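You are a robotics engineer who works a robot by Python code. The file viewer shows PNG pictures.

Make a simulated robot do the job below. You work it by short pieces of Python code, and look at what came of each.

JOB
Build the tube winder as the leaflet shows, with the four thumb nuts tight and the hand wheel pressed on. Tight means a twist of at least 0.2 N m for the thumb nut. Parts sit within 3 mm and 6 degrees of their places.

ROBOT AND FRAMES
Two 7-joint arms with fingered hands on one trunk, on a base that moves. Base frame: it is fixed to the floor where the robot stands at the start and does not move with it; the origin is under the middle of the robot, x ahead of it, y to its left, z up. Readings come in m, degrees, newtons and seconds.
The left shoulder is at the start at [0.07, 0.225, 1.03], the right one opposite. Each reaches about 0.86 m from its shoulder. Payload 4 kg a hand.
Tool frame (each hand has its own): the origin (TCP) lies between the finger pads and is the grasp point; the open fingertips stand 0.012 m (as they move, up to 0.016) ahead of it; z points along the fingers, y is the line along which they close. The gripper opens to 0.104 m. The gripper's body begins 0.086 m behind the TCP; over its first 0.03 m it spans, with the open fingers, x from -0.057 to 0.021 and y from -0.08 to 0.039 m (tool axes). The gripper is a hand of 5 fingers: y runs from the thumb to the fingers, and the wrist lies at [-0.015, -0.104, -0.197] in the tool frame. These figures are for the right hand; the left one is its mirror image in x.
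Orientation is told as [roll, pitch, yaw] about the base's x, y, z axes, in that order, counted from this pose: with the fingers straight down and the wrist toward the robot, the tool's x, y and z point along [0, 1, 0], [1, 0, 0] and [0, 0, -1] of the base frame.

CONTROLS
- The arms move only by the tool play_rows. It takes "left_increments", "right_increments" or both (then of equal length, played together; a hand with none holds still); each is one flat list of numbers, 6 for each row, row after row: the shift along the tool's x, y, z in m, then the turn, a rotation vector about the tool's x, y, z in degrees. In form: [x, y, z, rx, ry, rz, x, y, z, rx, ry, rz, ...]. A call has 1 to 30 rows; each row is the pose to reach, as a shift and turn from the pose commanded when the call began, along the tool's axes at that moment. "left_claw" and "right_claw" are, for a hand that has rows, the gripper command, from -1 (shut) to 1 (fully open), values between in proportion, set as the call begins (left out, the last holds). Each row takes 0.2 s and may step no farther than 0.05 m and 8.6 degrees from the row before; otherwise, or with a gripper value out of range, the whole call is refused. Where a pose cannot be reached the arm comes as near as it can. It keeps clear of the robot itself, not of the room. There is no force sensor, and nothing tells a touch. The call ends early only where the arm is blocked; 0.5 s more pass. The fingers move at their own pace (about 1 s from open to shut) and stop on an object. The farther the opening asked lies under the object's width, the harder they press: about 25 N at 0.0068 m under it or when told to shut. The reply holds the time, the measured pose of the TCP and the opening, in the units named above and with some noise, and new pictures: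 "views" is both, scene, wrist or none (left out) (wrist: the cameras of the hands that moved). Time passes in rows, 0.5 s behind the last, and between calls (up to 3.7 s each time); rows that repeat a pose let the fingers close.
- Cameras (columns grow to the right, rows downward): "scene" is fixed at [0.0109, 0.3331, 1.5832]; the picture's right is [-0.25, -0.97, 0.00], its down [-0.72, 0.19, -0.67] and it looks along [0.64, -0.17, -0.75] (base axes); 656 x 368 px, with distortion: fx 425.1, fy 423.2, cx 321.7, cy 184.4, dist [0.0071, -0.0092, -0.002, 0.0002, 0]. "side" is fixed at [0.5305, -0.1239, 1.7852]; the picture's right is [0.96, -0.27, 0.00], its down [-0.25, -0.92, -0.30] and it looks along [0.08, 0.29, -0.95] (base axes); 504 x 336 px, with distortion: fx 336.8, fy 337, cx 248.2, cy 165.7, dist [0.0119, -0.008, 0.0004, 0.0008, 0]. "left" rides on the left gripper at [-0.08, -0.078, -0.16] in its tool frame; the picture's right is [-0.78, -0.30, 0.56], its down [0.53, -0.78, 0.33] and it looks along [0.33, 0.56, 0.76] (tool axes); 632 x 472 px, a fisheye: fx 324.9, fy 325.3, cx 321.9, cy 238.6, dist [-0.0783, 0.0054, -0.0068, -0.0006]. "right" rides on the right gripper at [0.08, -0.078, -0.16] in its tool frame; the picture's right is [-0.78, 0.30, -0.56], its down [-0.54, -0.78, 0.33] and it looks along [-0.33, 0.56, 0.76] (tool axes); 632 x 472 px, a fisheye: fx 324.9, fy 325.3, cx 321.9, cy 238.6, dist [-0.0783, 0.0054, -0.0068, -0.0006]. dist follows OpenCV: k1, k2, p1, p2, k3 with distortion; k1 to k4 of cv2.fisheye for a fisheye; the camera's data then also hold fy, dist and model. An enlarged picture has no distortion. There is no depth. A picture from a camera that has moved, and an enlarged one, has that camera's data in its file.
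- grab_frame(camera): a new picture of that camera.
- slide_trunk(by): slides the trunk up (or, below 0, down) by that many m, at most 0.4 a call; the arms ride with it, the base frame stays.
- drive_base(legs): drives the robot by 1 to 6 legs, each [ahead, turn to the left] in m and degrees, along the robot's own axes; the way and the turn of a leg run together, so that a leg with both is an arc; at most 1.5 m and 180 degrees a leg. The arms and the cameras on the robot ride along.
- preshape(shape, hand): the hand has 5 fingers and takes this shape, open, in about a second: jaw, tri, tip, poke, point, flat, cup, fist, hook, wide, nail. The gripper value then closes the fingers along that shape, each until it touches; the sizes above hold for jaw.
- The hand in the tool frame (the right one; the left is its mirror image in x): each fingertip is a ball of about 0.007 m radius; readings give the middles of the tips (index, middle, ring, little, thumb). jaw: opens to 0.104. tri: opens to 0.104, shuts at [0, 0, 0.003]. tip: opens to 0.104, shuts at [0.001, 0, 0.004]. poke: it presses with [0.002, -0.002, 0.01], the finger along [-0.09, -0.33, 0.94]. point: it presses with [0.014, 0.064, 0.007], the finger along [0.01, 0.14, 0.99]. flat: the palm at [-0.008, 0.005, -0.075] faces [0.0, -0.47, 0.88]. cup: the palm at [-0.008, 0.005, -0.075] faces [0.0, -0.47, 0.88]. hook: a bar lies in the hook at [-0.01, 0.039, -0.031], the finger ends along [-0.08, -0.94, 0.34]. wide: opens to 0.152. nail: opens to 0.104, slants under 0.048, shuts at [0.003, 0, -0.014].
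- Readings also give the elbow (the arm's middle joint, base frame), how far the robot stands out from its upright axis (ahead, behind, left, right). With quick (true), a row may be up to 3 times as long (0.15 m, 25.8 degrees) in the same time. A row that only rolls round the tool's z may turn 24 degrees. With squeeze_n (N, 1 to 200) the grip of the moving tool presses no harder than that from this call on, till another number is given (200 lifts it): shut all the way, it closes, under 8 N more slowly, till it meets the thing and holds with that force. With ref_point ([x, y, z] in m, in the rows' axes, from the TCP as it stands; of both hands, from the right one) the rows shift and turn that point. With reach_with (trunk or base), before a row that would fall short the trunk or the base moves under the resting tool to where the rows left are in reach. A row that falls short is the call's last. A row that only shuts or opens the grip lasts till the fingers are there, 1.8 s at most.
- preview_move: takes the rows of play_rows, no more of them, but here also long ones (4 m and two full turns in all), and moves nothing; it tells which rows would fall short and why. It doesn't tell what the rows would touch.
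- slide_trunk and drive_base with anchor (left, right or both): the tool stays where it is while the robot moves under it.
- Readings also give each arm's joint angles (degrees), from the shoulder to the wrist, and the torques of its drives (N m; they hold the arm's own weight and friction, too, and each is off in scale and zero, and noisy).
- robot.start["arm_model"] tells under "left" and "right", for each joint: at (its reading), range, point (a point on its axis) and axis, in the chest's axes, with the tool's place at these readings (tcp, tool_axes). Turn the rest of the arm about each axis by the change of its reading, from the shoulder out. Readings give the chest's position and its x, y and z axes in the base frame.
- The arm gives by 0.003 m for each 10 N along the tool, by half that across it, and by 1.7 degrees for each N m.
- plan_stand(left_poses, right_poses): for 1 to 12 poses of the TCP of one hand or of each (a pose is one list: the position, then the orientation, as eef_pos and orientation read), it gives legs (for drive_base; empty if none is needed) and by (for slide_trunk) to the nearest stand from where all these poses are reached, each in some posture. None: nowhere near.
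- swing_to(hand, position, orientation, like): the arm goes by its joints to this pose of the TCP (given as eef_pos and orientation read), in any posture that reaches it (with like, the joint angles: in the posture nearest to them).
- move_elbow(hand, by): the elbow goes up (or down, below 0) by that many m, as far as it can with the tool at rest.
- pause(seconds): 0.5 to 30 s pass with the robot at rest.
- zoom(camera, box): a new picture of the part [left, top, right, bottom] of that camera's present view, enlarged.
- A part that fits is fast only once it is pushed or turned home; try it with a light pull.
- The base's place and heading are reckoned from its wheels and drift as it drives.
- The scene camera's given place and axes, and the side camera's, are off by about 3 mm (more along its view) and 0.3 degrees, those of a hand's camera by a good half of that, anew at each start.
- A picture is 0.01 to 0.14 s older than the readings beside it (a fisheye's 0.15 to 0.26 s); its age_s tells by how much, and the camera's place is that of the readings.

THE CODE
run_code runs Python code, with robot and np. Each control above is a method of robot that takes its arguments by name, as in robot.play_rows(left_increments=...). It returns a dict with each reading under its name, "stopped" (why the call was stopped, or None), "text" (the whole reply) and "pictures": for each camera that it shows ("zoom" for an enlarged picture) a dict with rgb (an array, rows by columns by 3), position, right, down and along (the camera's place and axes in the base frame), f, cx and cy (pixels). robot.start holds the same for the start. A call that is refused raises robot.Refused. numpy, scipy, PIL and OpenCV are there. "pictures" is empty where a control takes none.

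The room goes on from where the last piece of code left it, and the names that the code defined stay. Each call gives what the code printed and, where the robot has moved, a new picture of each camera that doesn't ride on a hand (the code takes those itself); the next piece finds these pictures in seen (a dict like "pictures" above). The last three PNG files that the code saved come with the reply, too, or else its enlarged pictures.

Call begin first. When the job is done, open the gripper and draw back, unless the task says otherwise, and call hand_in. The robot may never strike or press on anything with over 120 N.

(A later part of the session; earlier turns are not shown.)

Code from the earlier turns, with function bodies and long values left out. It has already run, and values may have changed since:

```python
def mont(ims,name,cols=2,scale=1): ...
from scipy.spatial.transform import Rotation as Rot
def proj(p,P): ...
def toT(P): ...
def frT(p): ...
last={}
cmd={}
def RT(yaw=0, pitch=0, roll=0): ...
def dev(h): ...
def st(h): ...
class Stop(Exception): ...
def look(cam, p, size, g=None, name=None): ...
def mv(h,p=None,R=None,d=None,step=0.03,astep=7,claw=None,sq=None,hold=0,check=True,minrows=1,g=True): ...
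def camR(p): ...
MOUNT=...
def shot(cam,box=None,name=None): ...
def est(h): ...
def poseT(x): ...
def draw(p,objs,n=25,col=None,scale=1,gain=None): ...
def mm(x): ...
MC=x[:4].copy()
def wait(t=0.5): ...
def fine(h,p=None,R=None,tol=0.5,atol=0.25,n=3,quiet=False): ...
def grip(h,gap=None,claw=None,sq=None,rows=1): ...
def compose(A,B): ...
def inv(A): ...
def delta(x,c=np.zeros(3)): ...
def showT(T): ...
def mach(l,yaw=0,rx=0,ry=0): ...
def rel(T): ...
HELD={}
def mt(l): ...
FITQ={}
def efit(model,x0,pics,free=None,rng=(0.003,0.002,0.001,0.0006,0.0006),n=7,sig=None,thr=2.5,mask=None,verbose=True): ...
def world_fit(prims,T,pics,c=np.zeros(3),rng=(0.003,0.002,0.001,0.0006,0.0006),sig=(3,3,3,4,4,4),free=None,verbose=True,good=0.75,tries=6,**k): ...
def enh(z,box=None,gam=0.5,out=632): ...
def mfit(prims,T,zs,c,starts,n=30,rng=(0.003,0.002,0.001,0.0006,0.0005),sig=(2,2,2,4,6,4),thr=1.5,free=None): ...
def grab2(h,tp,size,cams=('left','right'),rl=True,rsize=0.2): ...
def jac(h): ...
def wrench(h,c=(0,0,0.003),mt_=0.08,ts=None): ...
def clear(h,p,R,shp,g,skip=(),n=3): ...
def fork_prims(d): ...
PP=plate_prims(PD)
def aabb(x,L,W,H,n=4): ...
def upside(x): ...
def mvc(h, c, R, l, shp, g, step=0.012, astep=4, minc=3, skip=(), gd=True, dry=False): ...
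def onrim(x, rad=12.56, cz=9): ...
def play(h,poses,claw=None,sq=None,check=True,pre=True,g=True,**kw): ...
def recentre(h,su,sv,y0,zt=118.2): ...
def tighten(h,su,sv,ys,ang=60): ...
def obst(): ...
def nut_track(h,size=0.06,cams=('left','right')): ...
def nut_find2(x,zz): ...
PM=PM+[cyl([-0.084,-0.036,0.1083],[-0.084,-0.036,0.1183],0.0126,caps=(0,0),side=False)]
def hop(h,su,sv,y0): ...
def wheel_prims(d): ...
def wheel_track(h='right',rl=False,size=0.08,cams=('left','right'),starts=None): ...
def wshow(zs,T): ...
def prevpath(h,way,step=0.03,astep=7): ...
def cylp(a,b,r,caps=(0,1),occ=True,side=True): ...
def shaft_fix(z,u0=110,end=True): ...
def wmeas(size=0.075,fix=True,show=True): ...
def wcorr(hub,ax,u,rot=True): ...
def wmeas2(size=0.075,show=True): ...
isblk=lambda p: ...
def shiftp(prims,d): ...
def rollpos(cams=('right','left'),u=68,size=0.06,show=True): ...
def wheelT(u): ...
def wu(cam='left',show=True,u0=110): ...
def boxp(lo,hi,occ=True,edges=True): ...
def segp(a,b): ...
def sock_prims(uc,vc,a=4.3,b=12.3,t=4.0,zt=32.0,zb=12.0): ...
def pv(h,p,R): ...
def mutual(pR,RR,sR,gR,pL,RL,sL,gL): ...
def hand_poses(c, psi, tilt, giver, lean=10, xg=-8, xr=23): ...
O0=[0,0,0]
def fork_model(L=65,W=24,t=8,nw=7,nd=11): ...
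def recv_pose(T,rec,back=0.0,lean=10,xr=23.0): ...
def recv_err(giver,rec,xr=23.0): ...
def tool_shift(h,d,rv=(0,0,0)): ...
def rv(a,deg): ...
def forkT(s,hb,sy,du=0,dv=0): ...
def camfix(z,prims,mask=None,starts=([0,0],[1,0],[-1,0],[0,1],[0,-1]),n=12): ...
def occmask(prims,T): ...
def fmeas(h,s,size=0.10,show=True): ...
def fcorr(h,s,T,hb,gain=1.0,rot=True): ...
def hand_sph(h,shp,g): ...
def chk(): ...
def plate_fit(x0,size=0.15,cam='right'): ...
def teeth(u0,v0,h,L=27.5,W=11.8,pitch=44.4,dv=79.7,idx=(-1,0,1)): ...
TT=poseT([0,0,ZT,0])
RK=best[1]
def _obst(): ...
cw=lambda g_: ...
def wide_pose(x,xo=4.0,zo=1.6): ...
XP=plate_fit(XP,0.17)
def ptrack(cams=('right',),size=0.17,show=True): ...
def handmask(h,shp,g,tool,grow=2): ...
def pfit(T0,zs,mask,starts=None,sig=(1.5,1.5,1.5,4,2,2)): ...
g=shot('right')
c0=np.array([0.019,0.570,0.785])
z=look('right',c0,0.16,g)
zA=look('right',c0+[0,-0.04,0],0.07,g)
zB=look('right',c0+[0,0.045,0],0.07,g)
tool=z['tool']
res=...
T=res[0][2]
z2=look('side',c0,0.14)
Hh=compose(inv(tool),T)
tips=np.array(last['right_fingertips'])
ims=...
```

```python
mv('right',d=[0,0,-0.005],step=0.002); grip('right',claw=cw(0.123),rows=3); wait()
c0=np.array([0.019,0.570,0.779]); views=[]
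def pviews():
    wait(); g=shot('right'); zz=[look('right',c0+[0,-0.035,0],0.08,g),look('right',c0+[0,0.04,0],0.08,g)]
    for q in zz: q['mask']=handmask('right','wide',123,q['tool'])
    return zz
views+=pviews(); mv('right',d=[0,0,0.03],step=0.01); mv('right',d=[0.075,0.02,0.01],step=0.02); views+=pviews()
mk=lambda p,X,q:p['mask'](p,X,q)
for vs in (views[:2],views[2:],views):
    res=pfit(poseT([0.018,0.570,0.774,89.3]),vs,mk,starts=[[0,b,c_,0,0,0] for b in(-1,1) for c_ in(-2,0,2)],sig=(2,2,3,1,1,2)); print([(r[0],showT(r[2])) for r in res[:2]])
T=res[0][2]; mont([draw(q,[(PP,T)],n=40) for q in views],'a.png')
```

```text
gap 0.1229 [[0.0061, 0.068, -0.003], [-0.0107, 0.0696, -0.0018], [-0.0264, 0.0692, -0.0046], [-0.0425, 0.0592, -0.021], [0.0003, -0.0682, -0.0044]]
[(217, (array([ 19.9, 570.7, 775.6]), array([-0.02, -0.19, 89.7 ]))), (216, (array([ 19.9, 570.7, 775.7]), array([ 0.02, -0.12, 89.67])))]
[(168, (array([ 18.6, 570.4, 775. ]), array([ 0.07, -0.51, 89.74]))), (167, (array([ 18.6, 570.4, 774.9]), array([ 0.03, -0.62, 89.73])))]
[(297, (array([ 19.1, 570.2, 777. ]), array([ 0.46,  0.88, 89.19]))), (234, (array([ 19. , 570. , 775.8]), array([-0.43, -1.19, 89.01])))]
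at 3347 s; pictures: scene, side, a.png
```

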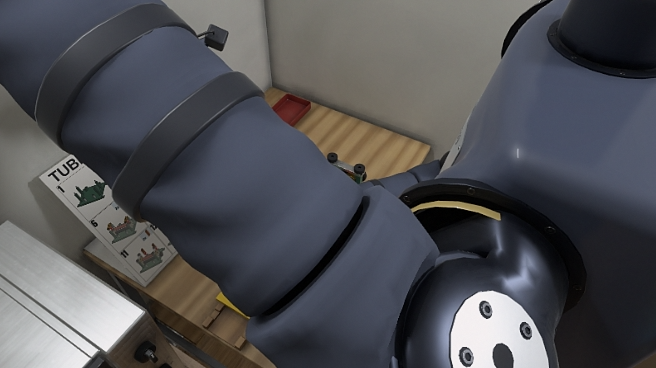

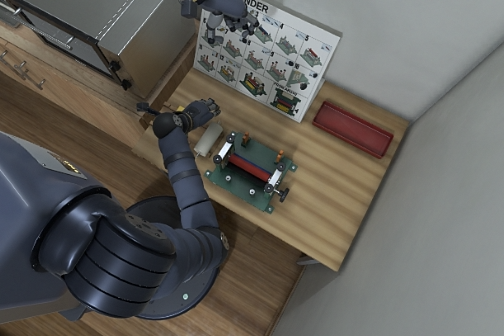

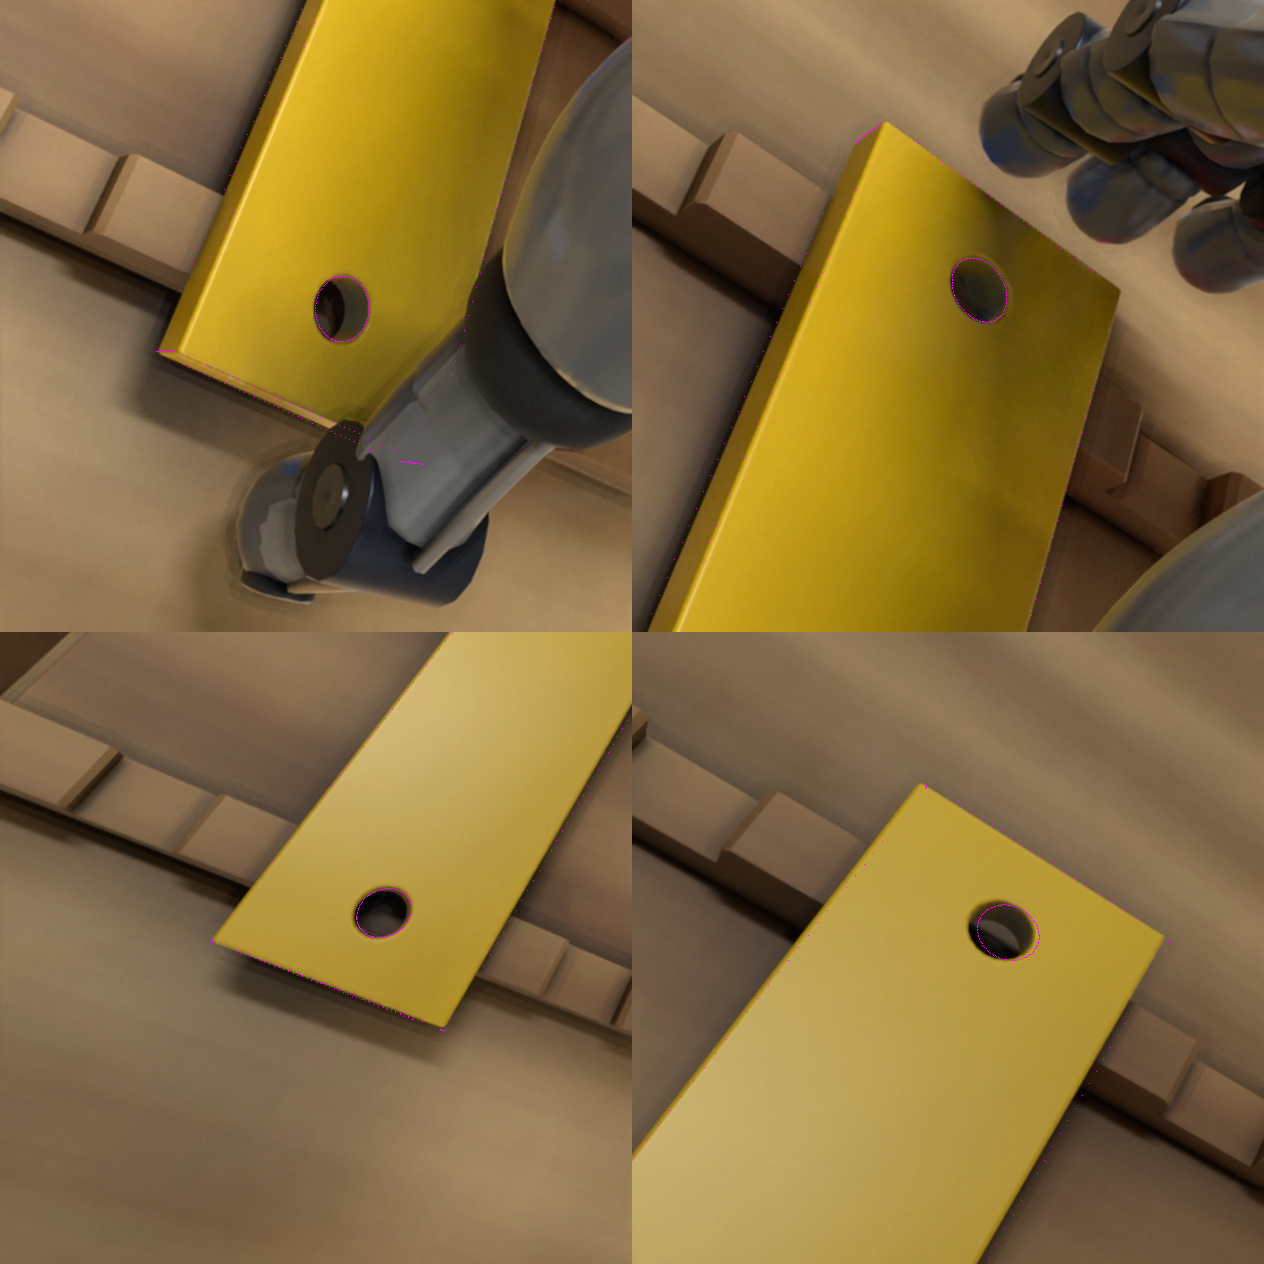

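```python
XP=np.array([19.4,570.6,775.4,89.7])
p,R=wide_pose(XP,4.0,-3.2); mvc('right',p+[0,0,0.035],R,O0,'wide',123,step=0.02); fine('right')
mvc('right',p,R,O0,'wide',123,step=0.006,minc=0); fine('right',n=2)
def ptrack(show=True,extra=(),sig=(1.5,1.5,2,3,1.5,1.5)):
    wait(); P,Rr=compose(cmd['right'],HELD['right']); g=shot('right'); zz=[look('right',toT(P+Rr@[a,0,0.004]),0.08,g) for a in(-0.036,0.036)]; tool=zz[0]['tool']
    mk=handmask('right','wide',last['right_finger_gap']*1000+3,tool); res=pfit(compose(tool,HELD['right']),zz+list(extra),mk,sig=sig); T=res[0][2]
    H=HELD['right']=compose(inv(tool),T); print('mid in tool',np.round((H[0]+H[1]@[0,0,0.004])*1000,1),'normal',np.round(H[1][:,2],3),showT(T),res[0][:2],last['right_finger_gap'],[last['right_fingertips'][i] for i in(0,1,4)])
    if show: mont([draw(z,[(PP,T)],n=40) for z in zz+list(extra)],'a.png')
    return T
HELD['right']=compose(inv(est('right')),poseT(mm(XP))); T=ptrack()
grip('right',claw=cw(0.098),sq=12,rows=4); T=ptrack()
mv('right',d=[0,0,0.008],step=0.003); T=ptrack()
for i in range(2):
    wait(9); T=ptrack()
```

```text
fine r [0.0234 0.571  0.8112] [-0.3  0.4 -0.2] [-0.2   0.07  0.01]
fine r [0.0234 0.571  0.7762] [0.7 0.7 0.4] [ 0.04 -0.43  0.  ]
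mid in tool [ 4.8 -1.3 -2.8] normal [-0.006 -0.005 -1.   ] (array([ 19.1, 570.4, 775.4]), array([-0.08, -0.32, 89.76])) (225, 0.97) 0.1229 [[0.0061, 0.068, -0.003], [-0.0107, 0.0696, -0.0018], [0.0003, -0.0682, -0.0044]]
gap 0.1012 [[0.0069, 0.0653, -0.0008], [-0.011, 0.0639, 0.0024], [-0.0269, 0.058, -0.0001], [-0.0431, 0.0557, -0.0189], [0.0002, -0.0611, 0.0013]]
mid in tool [ 5.6  0.8 -3.7] normal [-0.024 -0.032 -0.999] (array([ 18.4, 572.6, 776.7]), array([ 0.98, -1.66, 90.43])) (145, 0.85) 0.1011 [[0.0069, 0.0653, -0.0008], [-0.0121, 0.0631, 0.0019], [0.0002, -0.0611, 0.0013]]
mid in tool [ 4.7  2.  -1.4] normal [ 0.01  -0.022 -1.   ] (array([ 19.2, 573.9, 781.8]), array([-0.94, -1.26, 90.28])) (187, 0.93) 0.1014 [[0.0059, 0.0636, -0.0001], [-0.0118, 0.0628, 0.0016], [0.0004, -0.0602, 0.0011]]
mid in tool [ 4.6  1.1 -1.6] normal [ 0.03  -0.007 -1.   ] (array([ 19.2, 573. , 781.9]), array([-2.11, -0.44, 90.04])) (214, 0.94) 0.1113 [[0.0066, 0.0626, -0.0003], [-0.0104, 0.0624, 0.0027], [0.0005, -0.0616, 0.0]]
mid in tool [ 4.9  0.2 -1.2] normal [-0.001 -0.017 -1.   ] (array([ 18.8, 572.1, 781.6]), array([-0.34, -1.03, 90.01])) (220, 0.97) 0.11 [[0.0059, 0.0616, -0.0001], [-0.0114, 0.0614, 0.0026], [0.0003, -0.0636, 0.0]]
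at 3379 s; pictures: scene, side, a.png
```

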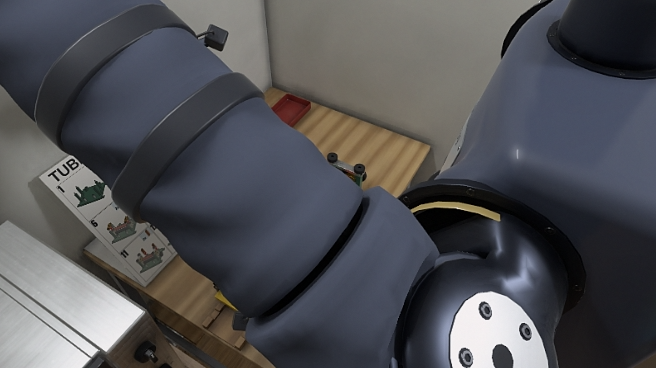

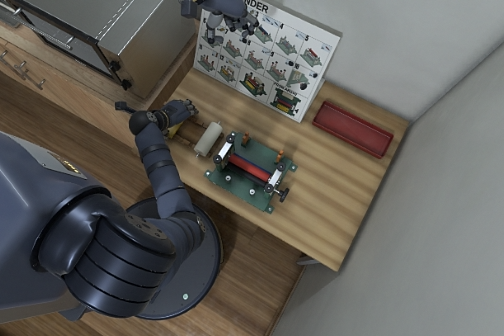

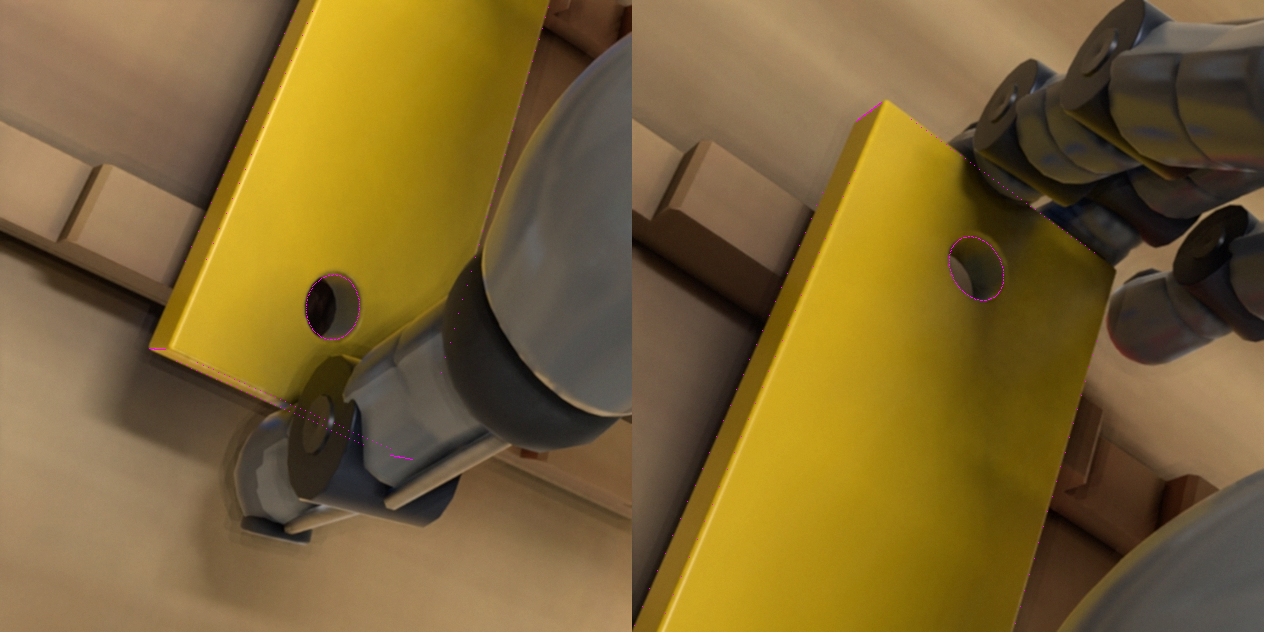

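```python
way=[((0.03,0.57,0.84),RT(0)),((0.10,0.555,0.90),RT(-10)),((0.24,0.53,0.905),RT(-45)),((0.309,0.487,0.90),RT(-90))]
print(prevpath('right',way))
def chk2():
    g_=last['right_finger_gap']; t=last['right_fingertips']; print(g_,t[0][1],t[1][1],t[4][1],end=' | ')
    if t[0][1]-t[4][1]<0.120: raise Stop('grip')
for q,Rq in way:
    mvc('right',q,Rq,O0,'wide',112,step=0.012 if q[2]>0.85 else 0.008,astep=4); chk2()
T=ptrack(); print(st('right'))
```

```text
(18, 'every row is in reach', [])
0.1019 0.0621 0.0622 -0.0606 | 0.1113 0.0609 0.0608 -0.0621 | 0.1109 0.0621 0.0608 -0.0621 | 0.1109 0.0621 0.0608 -0.0621 | mid in tool [ 4.5  0.4 -1.3] normal [ 0.06  -0.01  -0.998] (array([308.5, 491.5, 897.5]), array([-3.73, -0.85,  0.36])) (180, 0.89) 0.1109 [[0.0054, 0.0621, 0.0003], [-0.0115, 0.0608, 0.0031], [-0.0002, -0.0621, -0.0001]]
r T=[0.308  0.4872 0.9005] o=[ -0.3  -0.4 -90. ] dev=[-1.   0.2  0.5] [-0.3 -0.4 -0. ] gap=0.1109 q=[-9.2, -3.2, -20.4, 117.1, -46.5, -115.2, 90.2] elb=[0.29 0.19 1.01]
at 3389 s; pictures: scene, side, a.png
```

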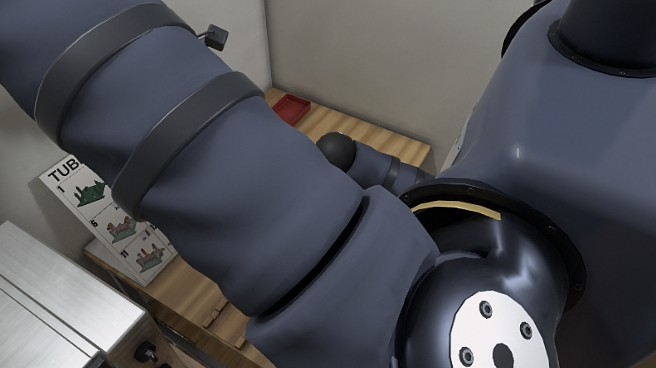

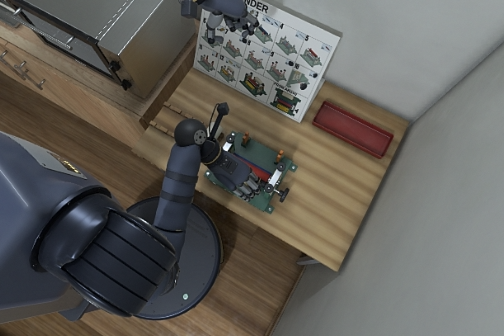

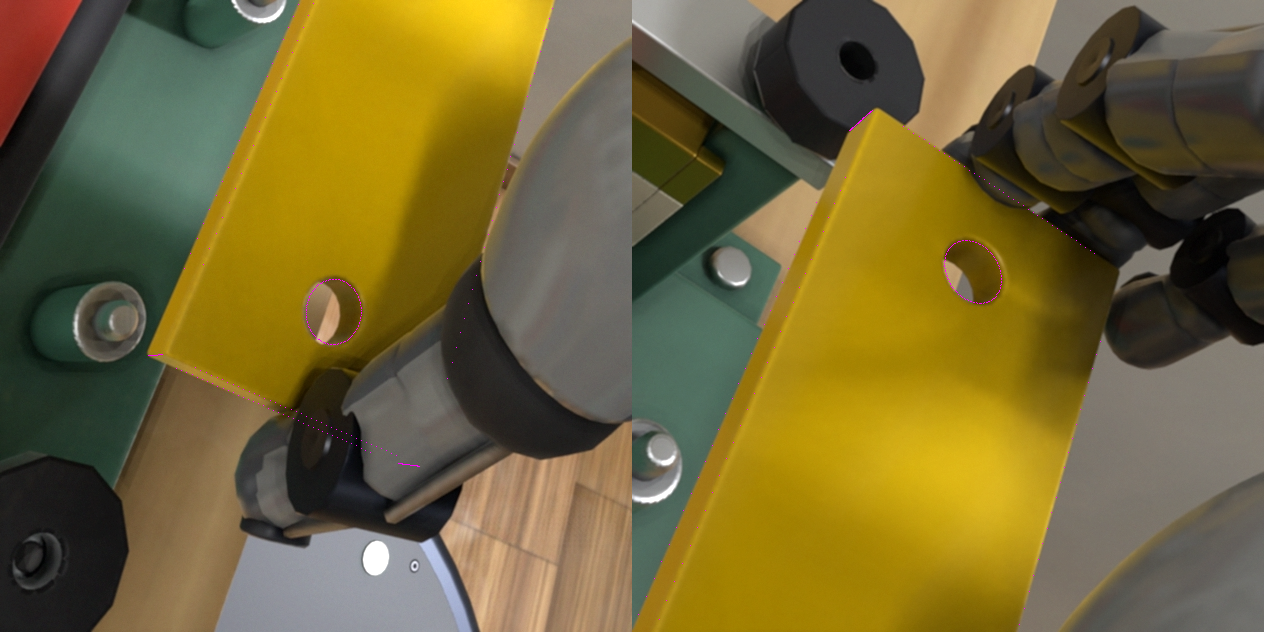

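```python
PPIN=[cylp((s*42,-53.9,12),(s*42,-53.9,43.8),7.9,(1,1)) for s in(-1,1)]+[cylp((s*42,-53.9,43.8),(s*42,-53.9,49.5),4.0,(0,0)) for s in(-1,1)]
ispin=lambda p: p[0]=='cyl' and abs(p[1][1]+0.0539)<0.002
PMN=[p for p in PM if not ispin(p)]+PPIN
def pmeas(cams=('right','left'),show=True):
    wait(); P,Rr=compose(cmd['right'],HELD['right']); zz=[]; info=[]; g=shot('right'); tool=g['tool']; T0=compose(tool,HELD['right'])
    hm=handmask('right','wide',112,tool); om=occmask(PP,T0); mk=lambda p,X,q: hm(p,X,q)&om(p,X,q); fixd=None
    for cam in cams:
        if cam!='right': g=shot(cam)
        w=look(cam,mt([0,-40,45]),0.15,g); r=camfix(w,PMN,mk,starts=([0,0],[1,1],[-1,-1],[1,-1],[-1,1]),n=8); info.append((cam,)+r)
        qs=[look(cam,toT(P+Rr@[a,0,0.004]),0.08,g) for a in(-0.036,0.036)] if cam=='right' else [look(cam,toT(P),0.14,g)]
        for q in qs:
            d=w['position']-w['fixd']-q['position']; q['position']=w['position'].copy(); Rq=camR(q); 
            zz.append(q)
        if cam=='right': fixd=w['fixd']; tool=qs[0]['tool']
    T0=compose((tool[0]+fixd,tool[1]),HELD['right']); M=poseT(mm(MC)); pm=occmask(PMN,M)
    res=pfit(T0,zz,lambda p,X,q: hm(p,X,q)&pm(p,X,q),starts=[[0]*6,[0,0,1,0,0,0],[0,0,-1,0,0,0],[0,0,0,3,0,0],[0,0,0,-3,0,0],[0.8,0.8,0,0,0,0],[-0.8,-0.8,0,0,0,0]],sig=(1.5,1.5,1.5,3,1.5,1.5)); T=res[0][2]
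    H=HELD['right']=compose(inv((tool[0]+fixd,tool[1])),T); hs=[rel((T[0]+T[1]@[a,0,0],T[1]))[:3] for a in(-0.042,0.042)]; r=rel(T)
    print('holes',np.round(hs[0]-[-42,-53.9,0],1),np.round(hs[1]-[42,-53.9,0],1),'ang',np.round(r[3:],1),res[0][:2],info,'in tool',np.round((H[0]+H[1]@[0,0,0.004])*1000,1))
    if show: mont([draw(z,[(PP,T),(PMN,M)],n=30) for z in zz],'a.png')
    return r,T
def pcorr(T,zb,gain=1.0,rot=True,dv=0):
    Tt=mach([0,-53.9+dv,zb]); dR=Rot.from_rotvec(Rot.from_matrix(Tt[1]@T[1].T).as_rotvec()*(gain if rot else 0)).as_matrix(); d=toT(Tt[0]-T[0]); d[:2]*=gain
    P,R=cmd['right']; return mv('right',p=toT(T[0]+dR@(P-T[0]))+d,R=dR@R,step=0.006)
mvc('right',mt([0,-61.5,75]),RT(-90),O0,'wide',112,step=0.008,minc=1); chk2()
pl=np.array([0.24,0.72,0.92]); Rl=RT(-50,0,-35); print(prevpath('left',[(pl,Rl)]),mutual(toT(cmd['right'][0]),cmd['right'][1],'wide',112,pl,Rl,'nail',42))
mvc('left',pl,Rl,O0,'nail',42,step=0.04,astep=8)
r,T=pmeas()
```

```text
0.1104 0.0638 0.0622 -0.0612 | (7, 'every row is in reach', []) (116, (80, -78, -160), (-2, -44, -22))
holes [ 1.  -4.5 71.3] [ 1.  -4.4 71.9] ang [-4.4 -0.4  0. ] (260, 0.7) [('right', 319, array([-1.4, -0.8])), ('left', 343, array([-1. , -1.6]))] in tool [4.8 0.7 0.2]
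at 3395 s; pictures: scene, side, a.png
```

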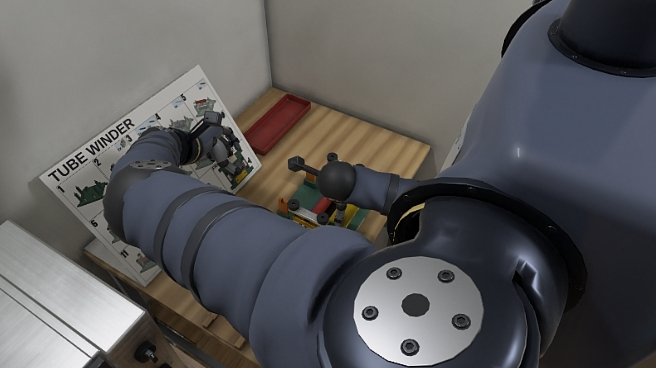

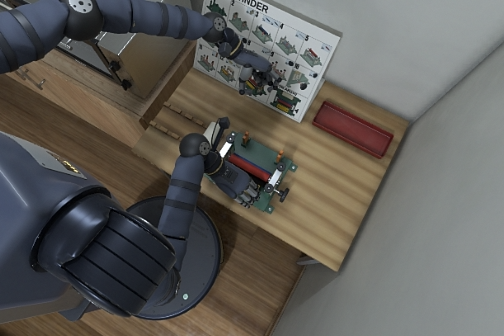

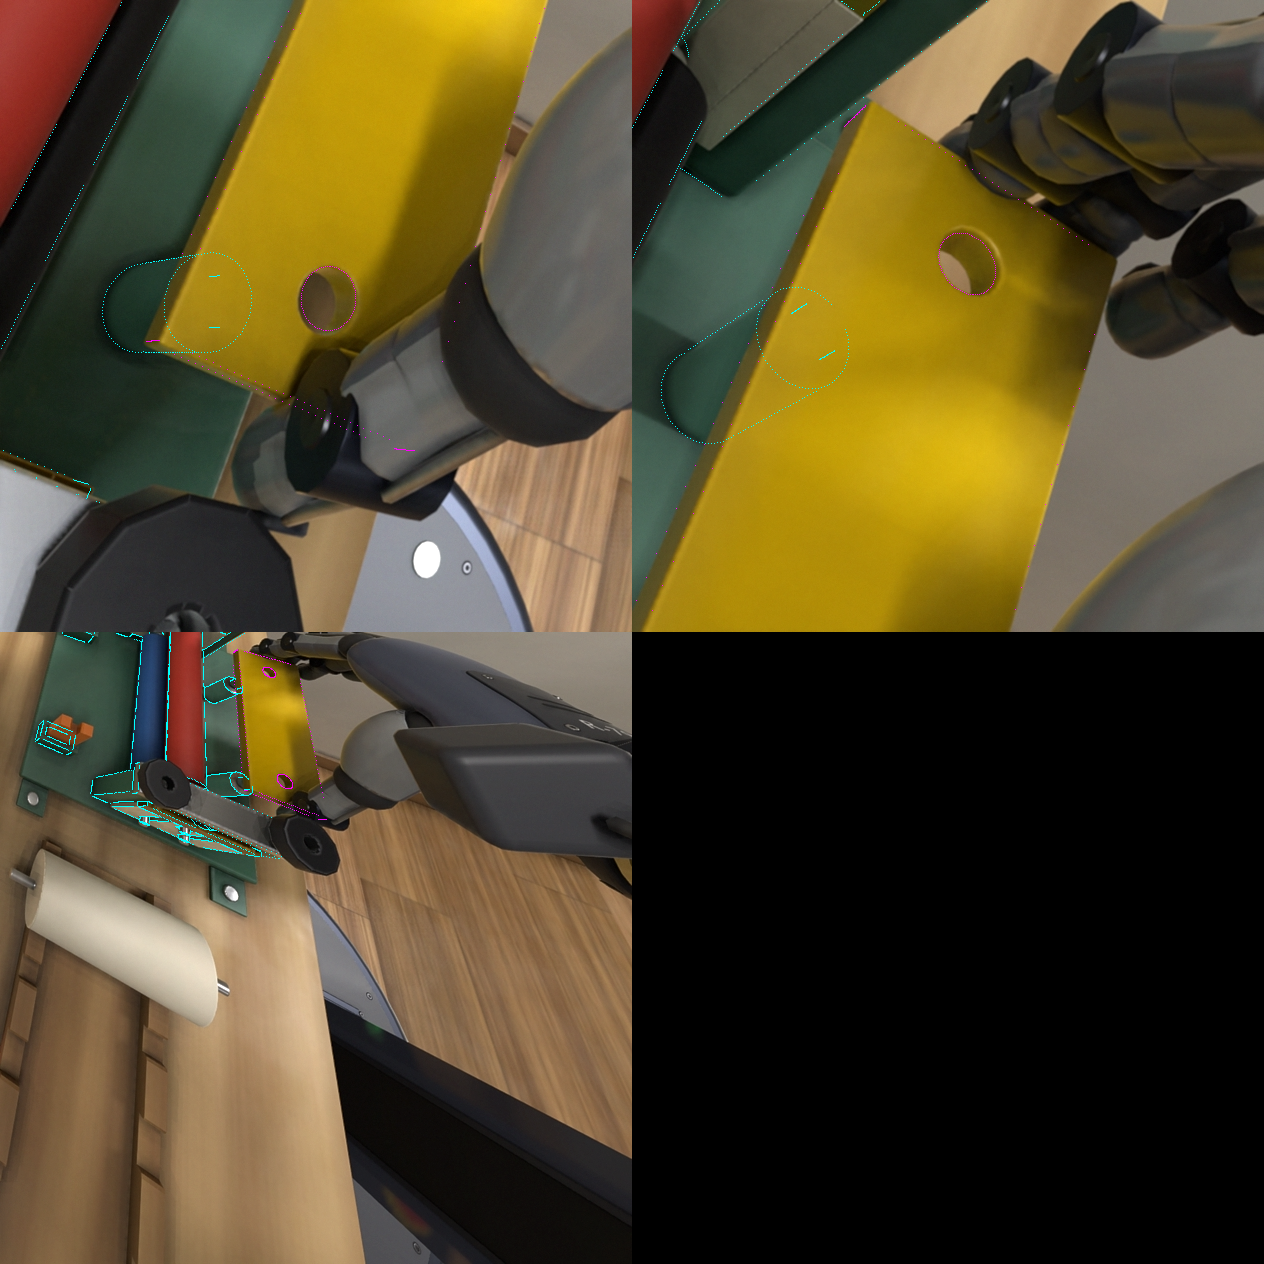

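```python
tp=mt([0,-54,50]); cand=[]
for yw in(-60,-75,-90,-105):
  for pt in(-10,0,15):
    for rl in(-45,-30,-15):
        R=RT(yw,pt,rl); cp=np.array([0.17,0.68,1.07]); p_=cp-toT(R@MOUNT['left'][0]); d=(R@MOUNT['left'][1]).T@(frT(tp)-frT(cp)); d/=np.linalg.norm(d)
        cl=min(clear('left',p_,R,'nail',42,n=1)[0][0],mutual(mt([0,-59,50]),RT(-90),'wide',112,p_,R,'nail',42)[0])
        if cl>25 and d[2]>0.85 and d[0]>0.05: cand.append((round(d[2],2),np.round(d,2).tolist(),yw,pt,rl,np.round(p_,3),cl))
cand.sort(key=lambda c:-c[0])
for c_ in cand[:8]: print(c_,prevpath('left',[(c_[5],RT(*c_[2:5]))]))
```

```text
(np.float64(0.99), [0.12, -0.02, 0.99], -105, 0, -45, array([0.231, 0.606, 0.899]), 34) (8, 'left hand would fall short: row 3, 4, 5, 6, 7, 8 (row 3: the arm is stretched; short by 0.014 m and 7.0 degrees; the last pose is in reach with the trunk moved by -0.2 m; with reach_with the robot looks for a place from which the ', [])
(np.float64(0.98), [0.15, 0.14, 0.98], -105, -10, -45, array([0.259, 0.599, 0.915]), 35) (9, 'left hand would fall short: row 3, 4, 5, 6, 7, 8, 9 (row 3: joint 4 at its end (1 is at the shoulder); short by 0.006 m and 3.0 degrees; the last pose is in reach with the trunk moved by -0.25 m; with reach_with the robot looks fo', [])
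(np.float64(0.96), [0.28, 0.06, 0.96], -90, 0, -45, array([0.248, 0.624, 0.899]), 44) (6, 'left hand would fall short: row 3, 4, 5, 6 (row 3: the arm is stretched; short by 0.017 m and 7.0 degrees; the last pose is in reach with the trunk moved by -0.15 m; with reach_with the robot looks for a place from which the rows ', [])
(np.float64(0.96), [0.24, -0.15, 0.96], -90, 15, -45, array([0.201, 0.624, 0.885]), 33) (7, 'left hand would fall short: row 3, 4, 5, 6, 7 (row 3: the arm is stretched; short by 0.007 m and 3.0 degrees; the last pose is in reach with the trunk moved by -0.1 m; with reach_with the robot looks for a place from which the row', [])
(np.float64(0.94), [0.31, -0.12, 0.94], -105, 0, -30, array([0.243, 0.651, 0.891]), 61) (8, 'left hand would fall short: row 3, 4, 5, 6, 7, 8 (row 3: joint 4 at its end (1 is at the shoulder); short by 0.009 m and 7.0 degrees; the last pose is in reach with the trunk moved by -0.2 m; with reach_with the robot looks for a ', [])
(np.float64(0.93), [0.36, -0.02, 0.93], -75, 15, -45, array([0.215, 0.634, 0.885]), 43) (5, 'left hand would fall short: row 4, 5 (row 4: joint 4 at its end (1 is at the shoulder); short by 0.017 m and 6.0 degrees; the last pose is in reach with the trunk moved by -0.05 m; with reach_with the robot looks for a place from ', [])
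(np.float64(0.93), [0.31, 0.2, 0.93], -90, -10, -45, array([0.277, 0.624, 0.915]), 50) (7, 'left hand would fall short: row 3, 4, 5, 6, 7 (row 3: joint 4 at its end (1 is at the shoulder); short by 0.011 m and 5.0 degrees; the last pose is in reach with the trunk moved by -0.15 m; with reach_with the robot looks for a pl', [])
(np.float64(0.93), [0.36, 0.03, 0.93], -105, -10, -30, array([0.272, 0.643, 0.907]), 66) (8, 'left hand would fall short: row 3, 4, 5, 6, 7, 8 (row 3: the arm is stretched; short by 0.01 m and 7.0 degrees; the last pose is in reach with the trunk moved by -0.25 m; with reach_with the robot looks for a place from which the ', [])
at 3395 s; pictures: scene, side
```

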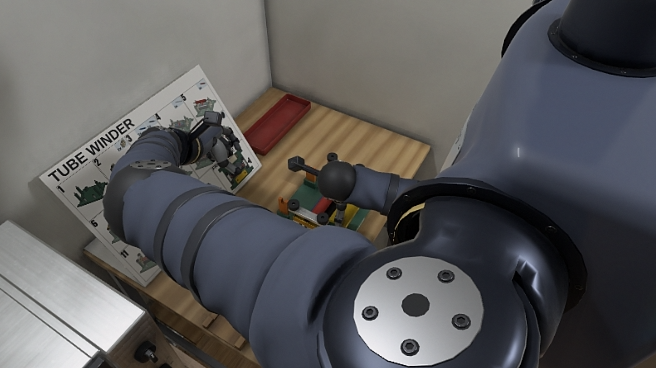

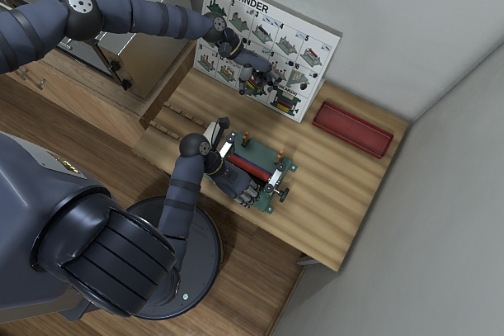

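```python
def pmeas(cams=('right','left'),show=True):
    wait(); zz=[]; info=[]; M=poseT(mm(MC)); pm=occmask(PMN,M)
    for cam in cams:
        g=shot(cam)
        if cam=='right':
            z=look(cam,mt([0,-45,50]),0.15,g); tool=z['tool']; T0=compose(tool,HELD['right']); hm=handmask('right','wide',112,tool); om=occmask(PP,T0)
        else:
            u_,v_=proj(g,frT(mt([0,-40,50])))[0]; z=shot(cam,[float(max(u_-55,0)),float(max(v_-55,0)),float(min(u_+55,631)),float(min(v_+55,471))])
        r=camfix(z,PMN,lambda p,X,q: hm(p,X,q)&om(p,X,q),starts=([0,0],[-1,-1],[-2,-1],[-1,-2],[1,1]),n=8); info.append((cam,)+r); zz.append(z)
    tool=(tool[0]+zz[0]['fixd'],tool[1]); T0=compose(tool,HELD['right'])
    res=pfit(T0,zz,lambda p,X,q: hm(p,X,q)&pm(p,X,q),starts=[[0]*6,[0,0,1.2,0,0,0],[0,0,-1.2,0,0,0],[0,0,0,3,0,0],[0,0,0,-3,0,0],[0.8,0.8,0,0,0,0],[-0.8,-0.8,0,0,0,0]],sig=(1.5,1.5,1.5,3,1.5,1.5)); T=res[0][2]
    H=HELD['right']=compose(inv(tool),T); hs=[rel((T[0]+T[1]@[a,0,0],T[1]))[:3] for a in(-0.042,0.042)]; r=rel(T)
    print('holes',np.round(hs[0]-[-42,-53.9,0],1),np.round(hs[1]-[42,-53.9,0],1),'ang',np.round(r[3:],1),res[0][:2],info,'in tool',np.round((H[0]+H[1]@[0,0,0.004])*1000,1))
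    if show: mont([draw(z,[(PP,T),(PMN,M)],n=30) for z in zz],'a.png')
    return r,T
r,T=pmeas(); pcorr(T,60,gain=0.9); r,T=pmeas(); print(st('right'))
```

```text
holes [ 0.1 -3.4 73.1] [ 0.  -4.1 73.4] ang [-4.  -0.2 -0.5] (245, 0.68) [('right', 303, array([-1.3, -1. ])), ('left', 326, array([-1.9, -1.5]))] in tool [ 5.4 -0.1 -1.6]
holes [ 0.6 -0.1 59.7] [ 0.6  0.6 61.3] ang [ 0.2 -1.1  0.5] (268, 0.69) [('right', 329, array([-1.2, -0.4])), ('left', 323, array([-2.2, -1.5]))] in tool [ 5.4 -0.4 -1. ]
r T=[0.3099 0.4863 0.8227] o=[  3.9  -0.2 -89.8] dev=[0.4 0.2 1.2] [ 0.3 -0.4 -0.2] gap=0.1092 q=[-13.3, -0.3, -20.5, 106.4, -42.0, -101.0, 104.1] elb=[0.31 0.16 1.01]
at 3397 s; pictures: scene, side, a.png
```

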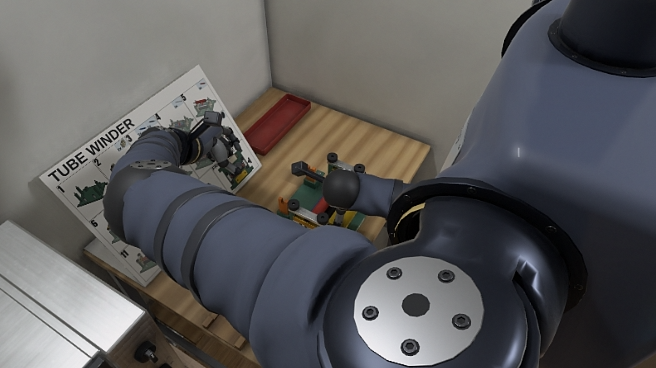

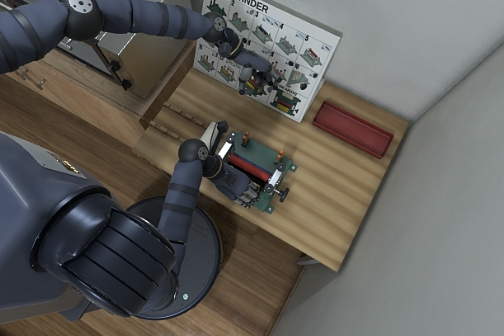

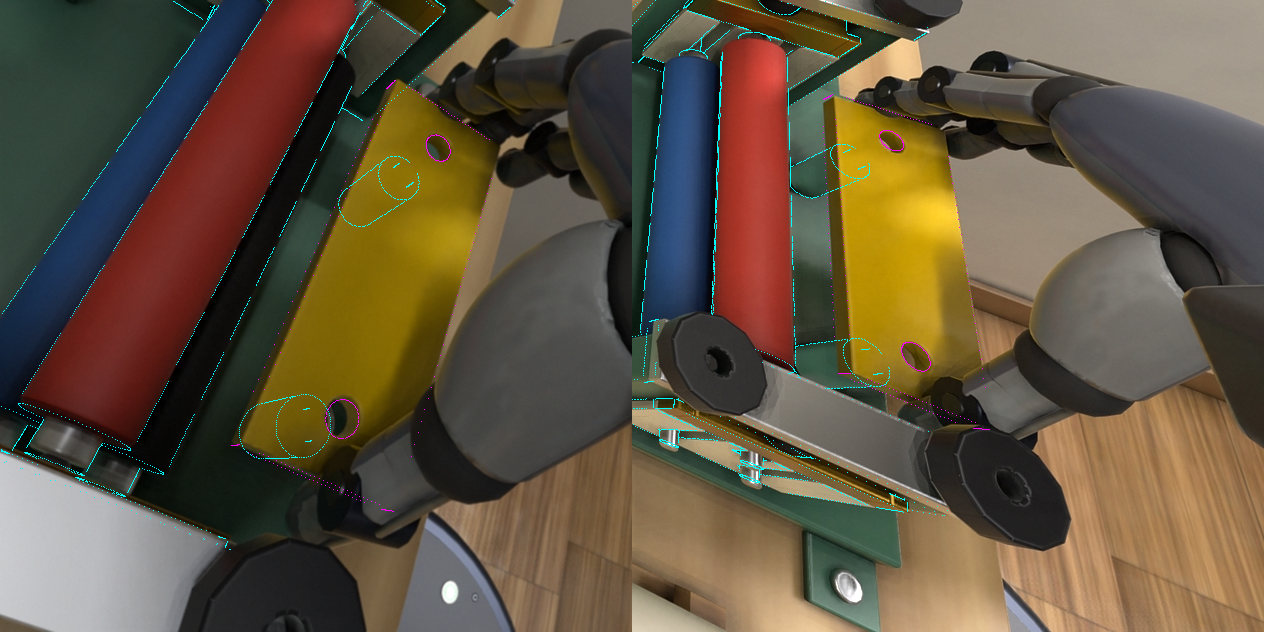

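```python
pcorr(T,53.5,gain=0.7); r,T=pmeas()
def holes_view():
    g=shot('right'); M=poseT(mm(MC)); zz=[look('right',mt([s*42,-53.9,54]),0.035,g) for s in(-1,1)]; mont([enh(z,gam=0.6) for z in zz],'b.png')
holes_view()
```

```text
holes [ 1.7  0.1 54.3] [ 1.7  0.8 55.5] ang [ 0.1 -0.9  0.5] (233, 0.67) [('right', 365, array([-1.8, -0.5])), ('left', 327, array([-2.2, -1. ]))] in tool [ 5.5  0.9 -1.3]
at 3398 s; pictures: scene, side, a.png, b.png
```

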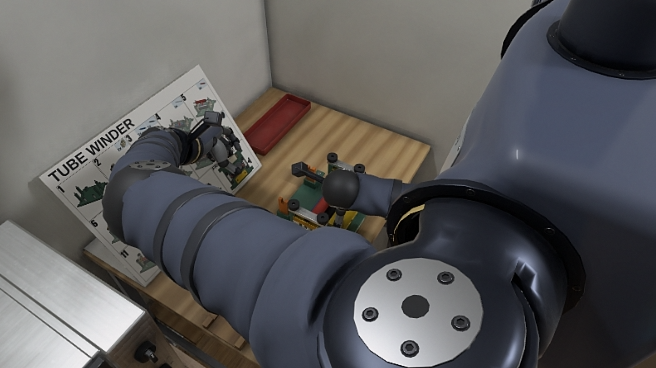

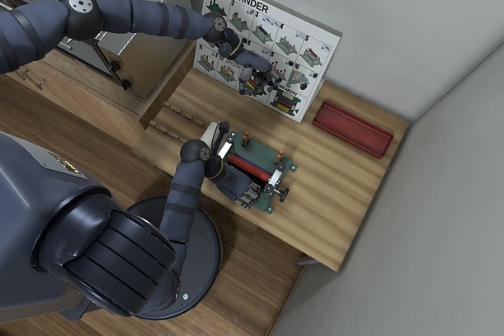

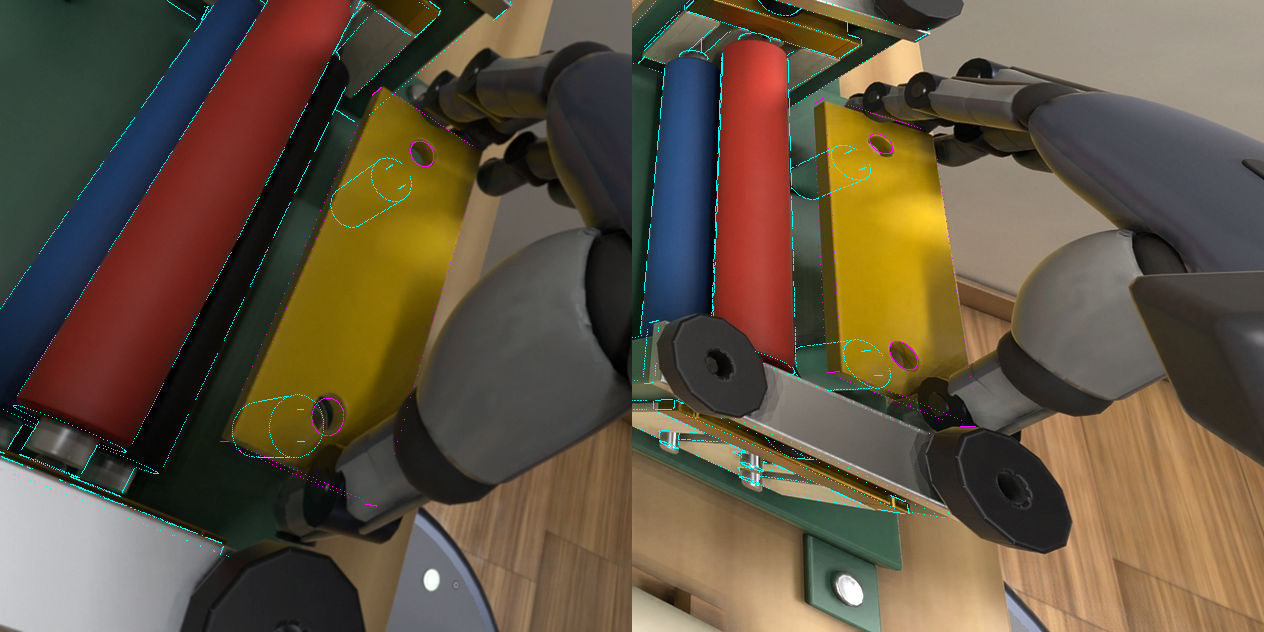

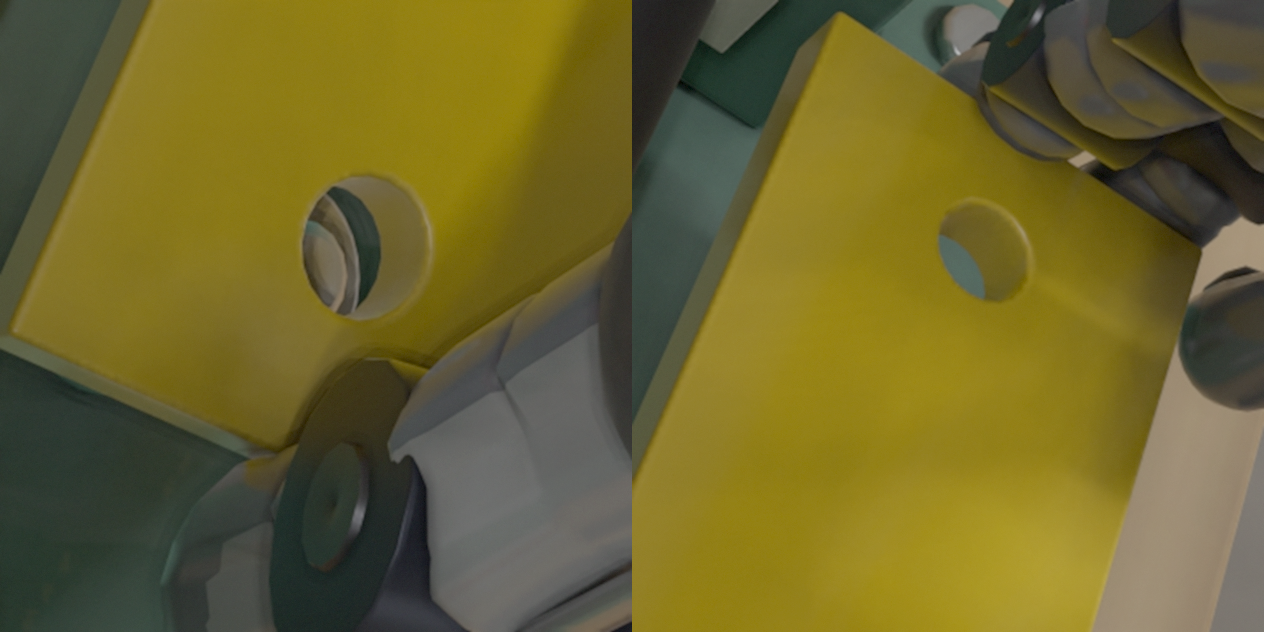

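```python
P,R=cmd['right']; Rz=Rot.from_euler('z',-0.4,degrees=True).as_matrix()
mv('right',p=toT(P)+[-0.0012,-0.0006,-0.002],R=Rz@R,step=0.002); r,T=pmeas(); holes_view()
print(np.round(wrench('right')[0],1),np.round(dev('right')[0],1))
```

```text
holes [-1.3 -0.6 53.7] [-1.3 -0.7 52.2] ang [-0.5  1.  -0.1] (266, 0.73) [('right', 307, array([-1.2, -0.7])), ('left', 304, array([-2.3, -0.8]))] in tool [ 5.4  0.3 -2.4]
[-0.2 -0.1  0.3  0.   0.  -0. ] [-0.5  1.3  1.4]
at 3399 s; pictures: scene, side, a.png, b.png
```

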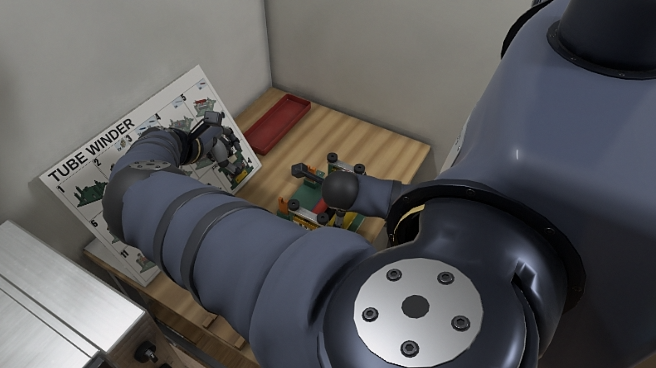

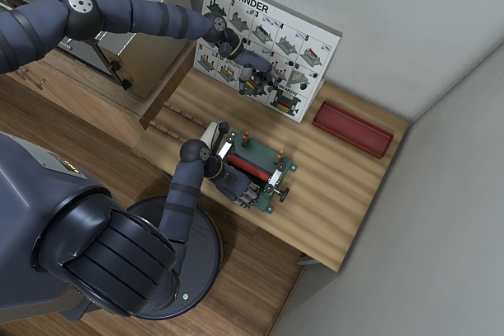

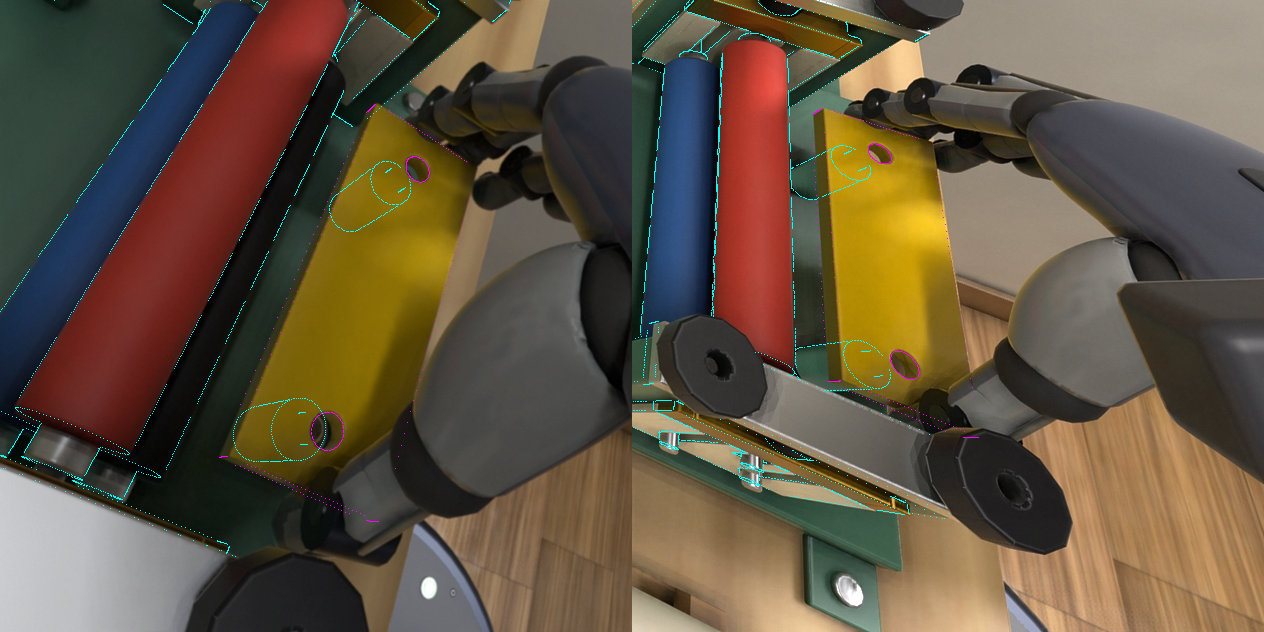

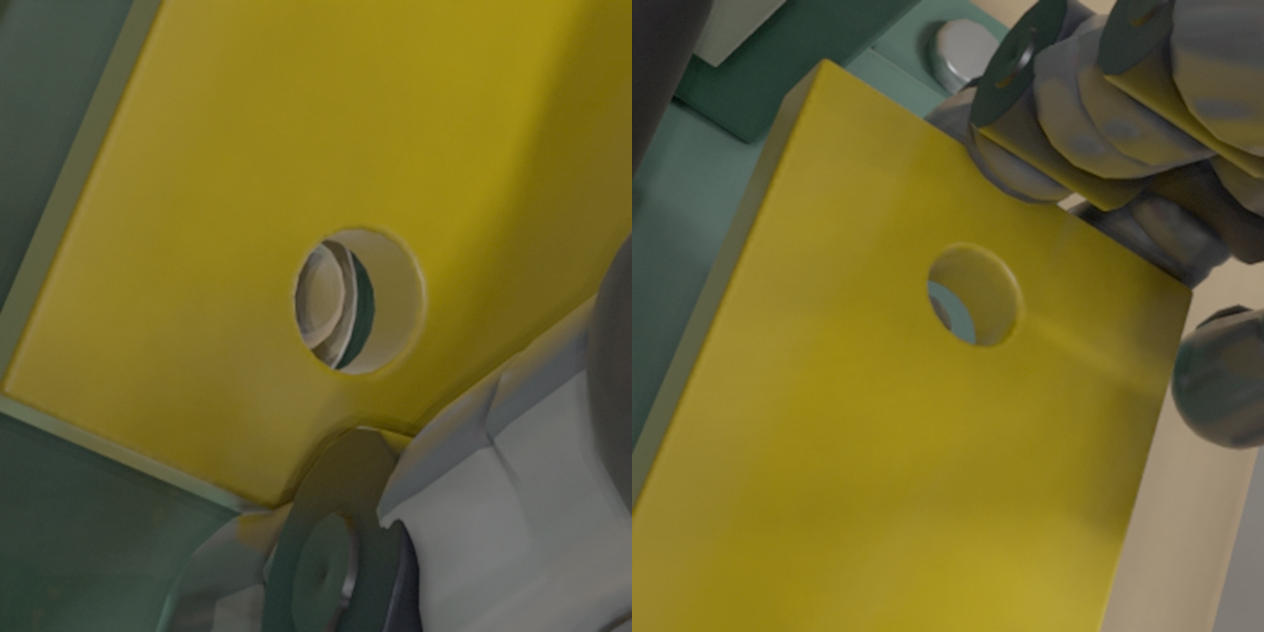

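```python
mv('right',d=[0.0003,0,-0.005],step=0.0012); r,T=pmeas(); print(np.round(wrench('right')[0],1),np.round(dev('right')[0],1))
if r[2]<49.5:
    mv('right',d=[0,0,-(r[2]-43.8)/1000-0.0005],step=0.0012); r,T=pmeas(); print(np.round(wrench('right')[0],1),np.round(dev('right')[0],1))
holes_view()
```

```text
holes [-1.1  0.9 50.2] [-1.2 -0.8 47.8] ang [-0.   1.6 -1.2] (289, 0.72) [('right', 319, array([-1.2, -0.7])), ('left', 302, array([-2.3, -0.9]))] in tool [ 6.2  0.7 -3.2]
[-0.8  0.1  0.8 -0.   0.  -0.1] [-0.5 -0.2  2. ]
holes [-0.8  0.3 45.3] [-0.8 -0.4 44.2] ang [ 1.1  0.7 -0.5] (267, 0.69) [('right', 322, array([-1., -1.])), ('left', 302, array([-2.7, -0.8]))] in tool [ 5.7  0.5 -3.3]
[ 0.3 -0.2 -3.4 -0.   0.  -0.1] [0.8 0.5 3.7]
at 3403 s; pictures: scene, side, a.png, b.png
```

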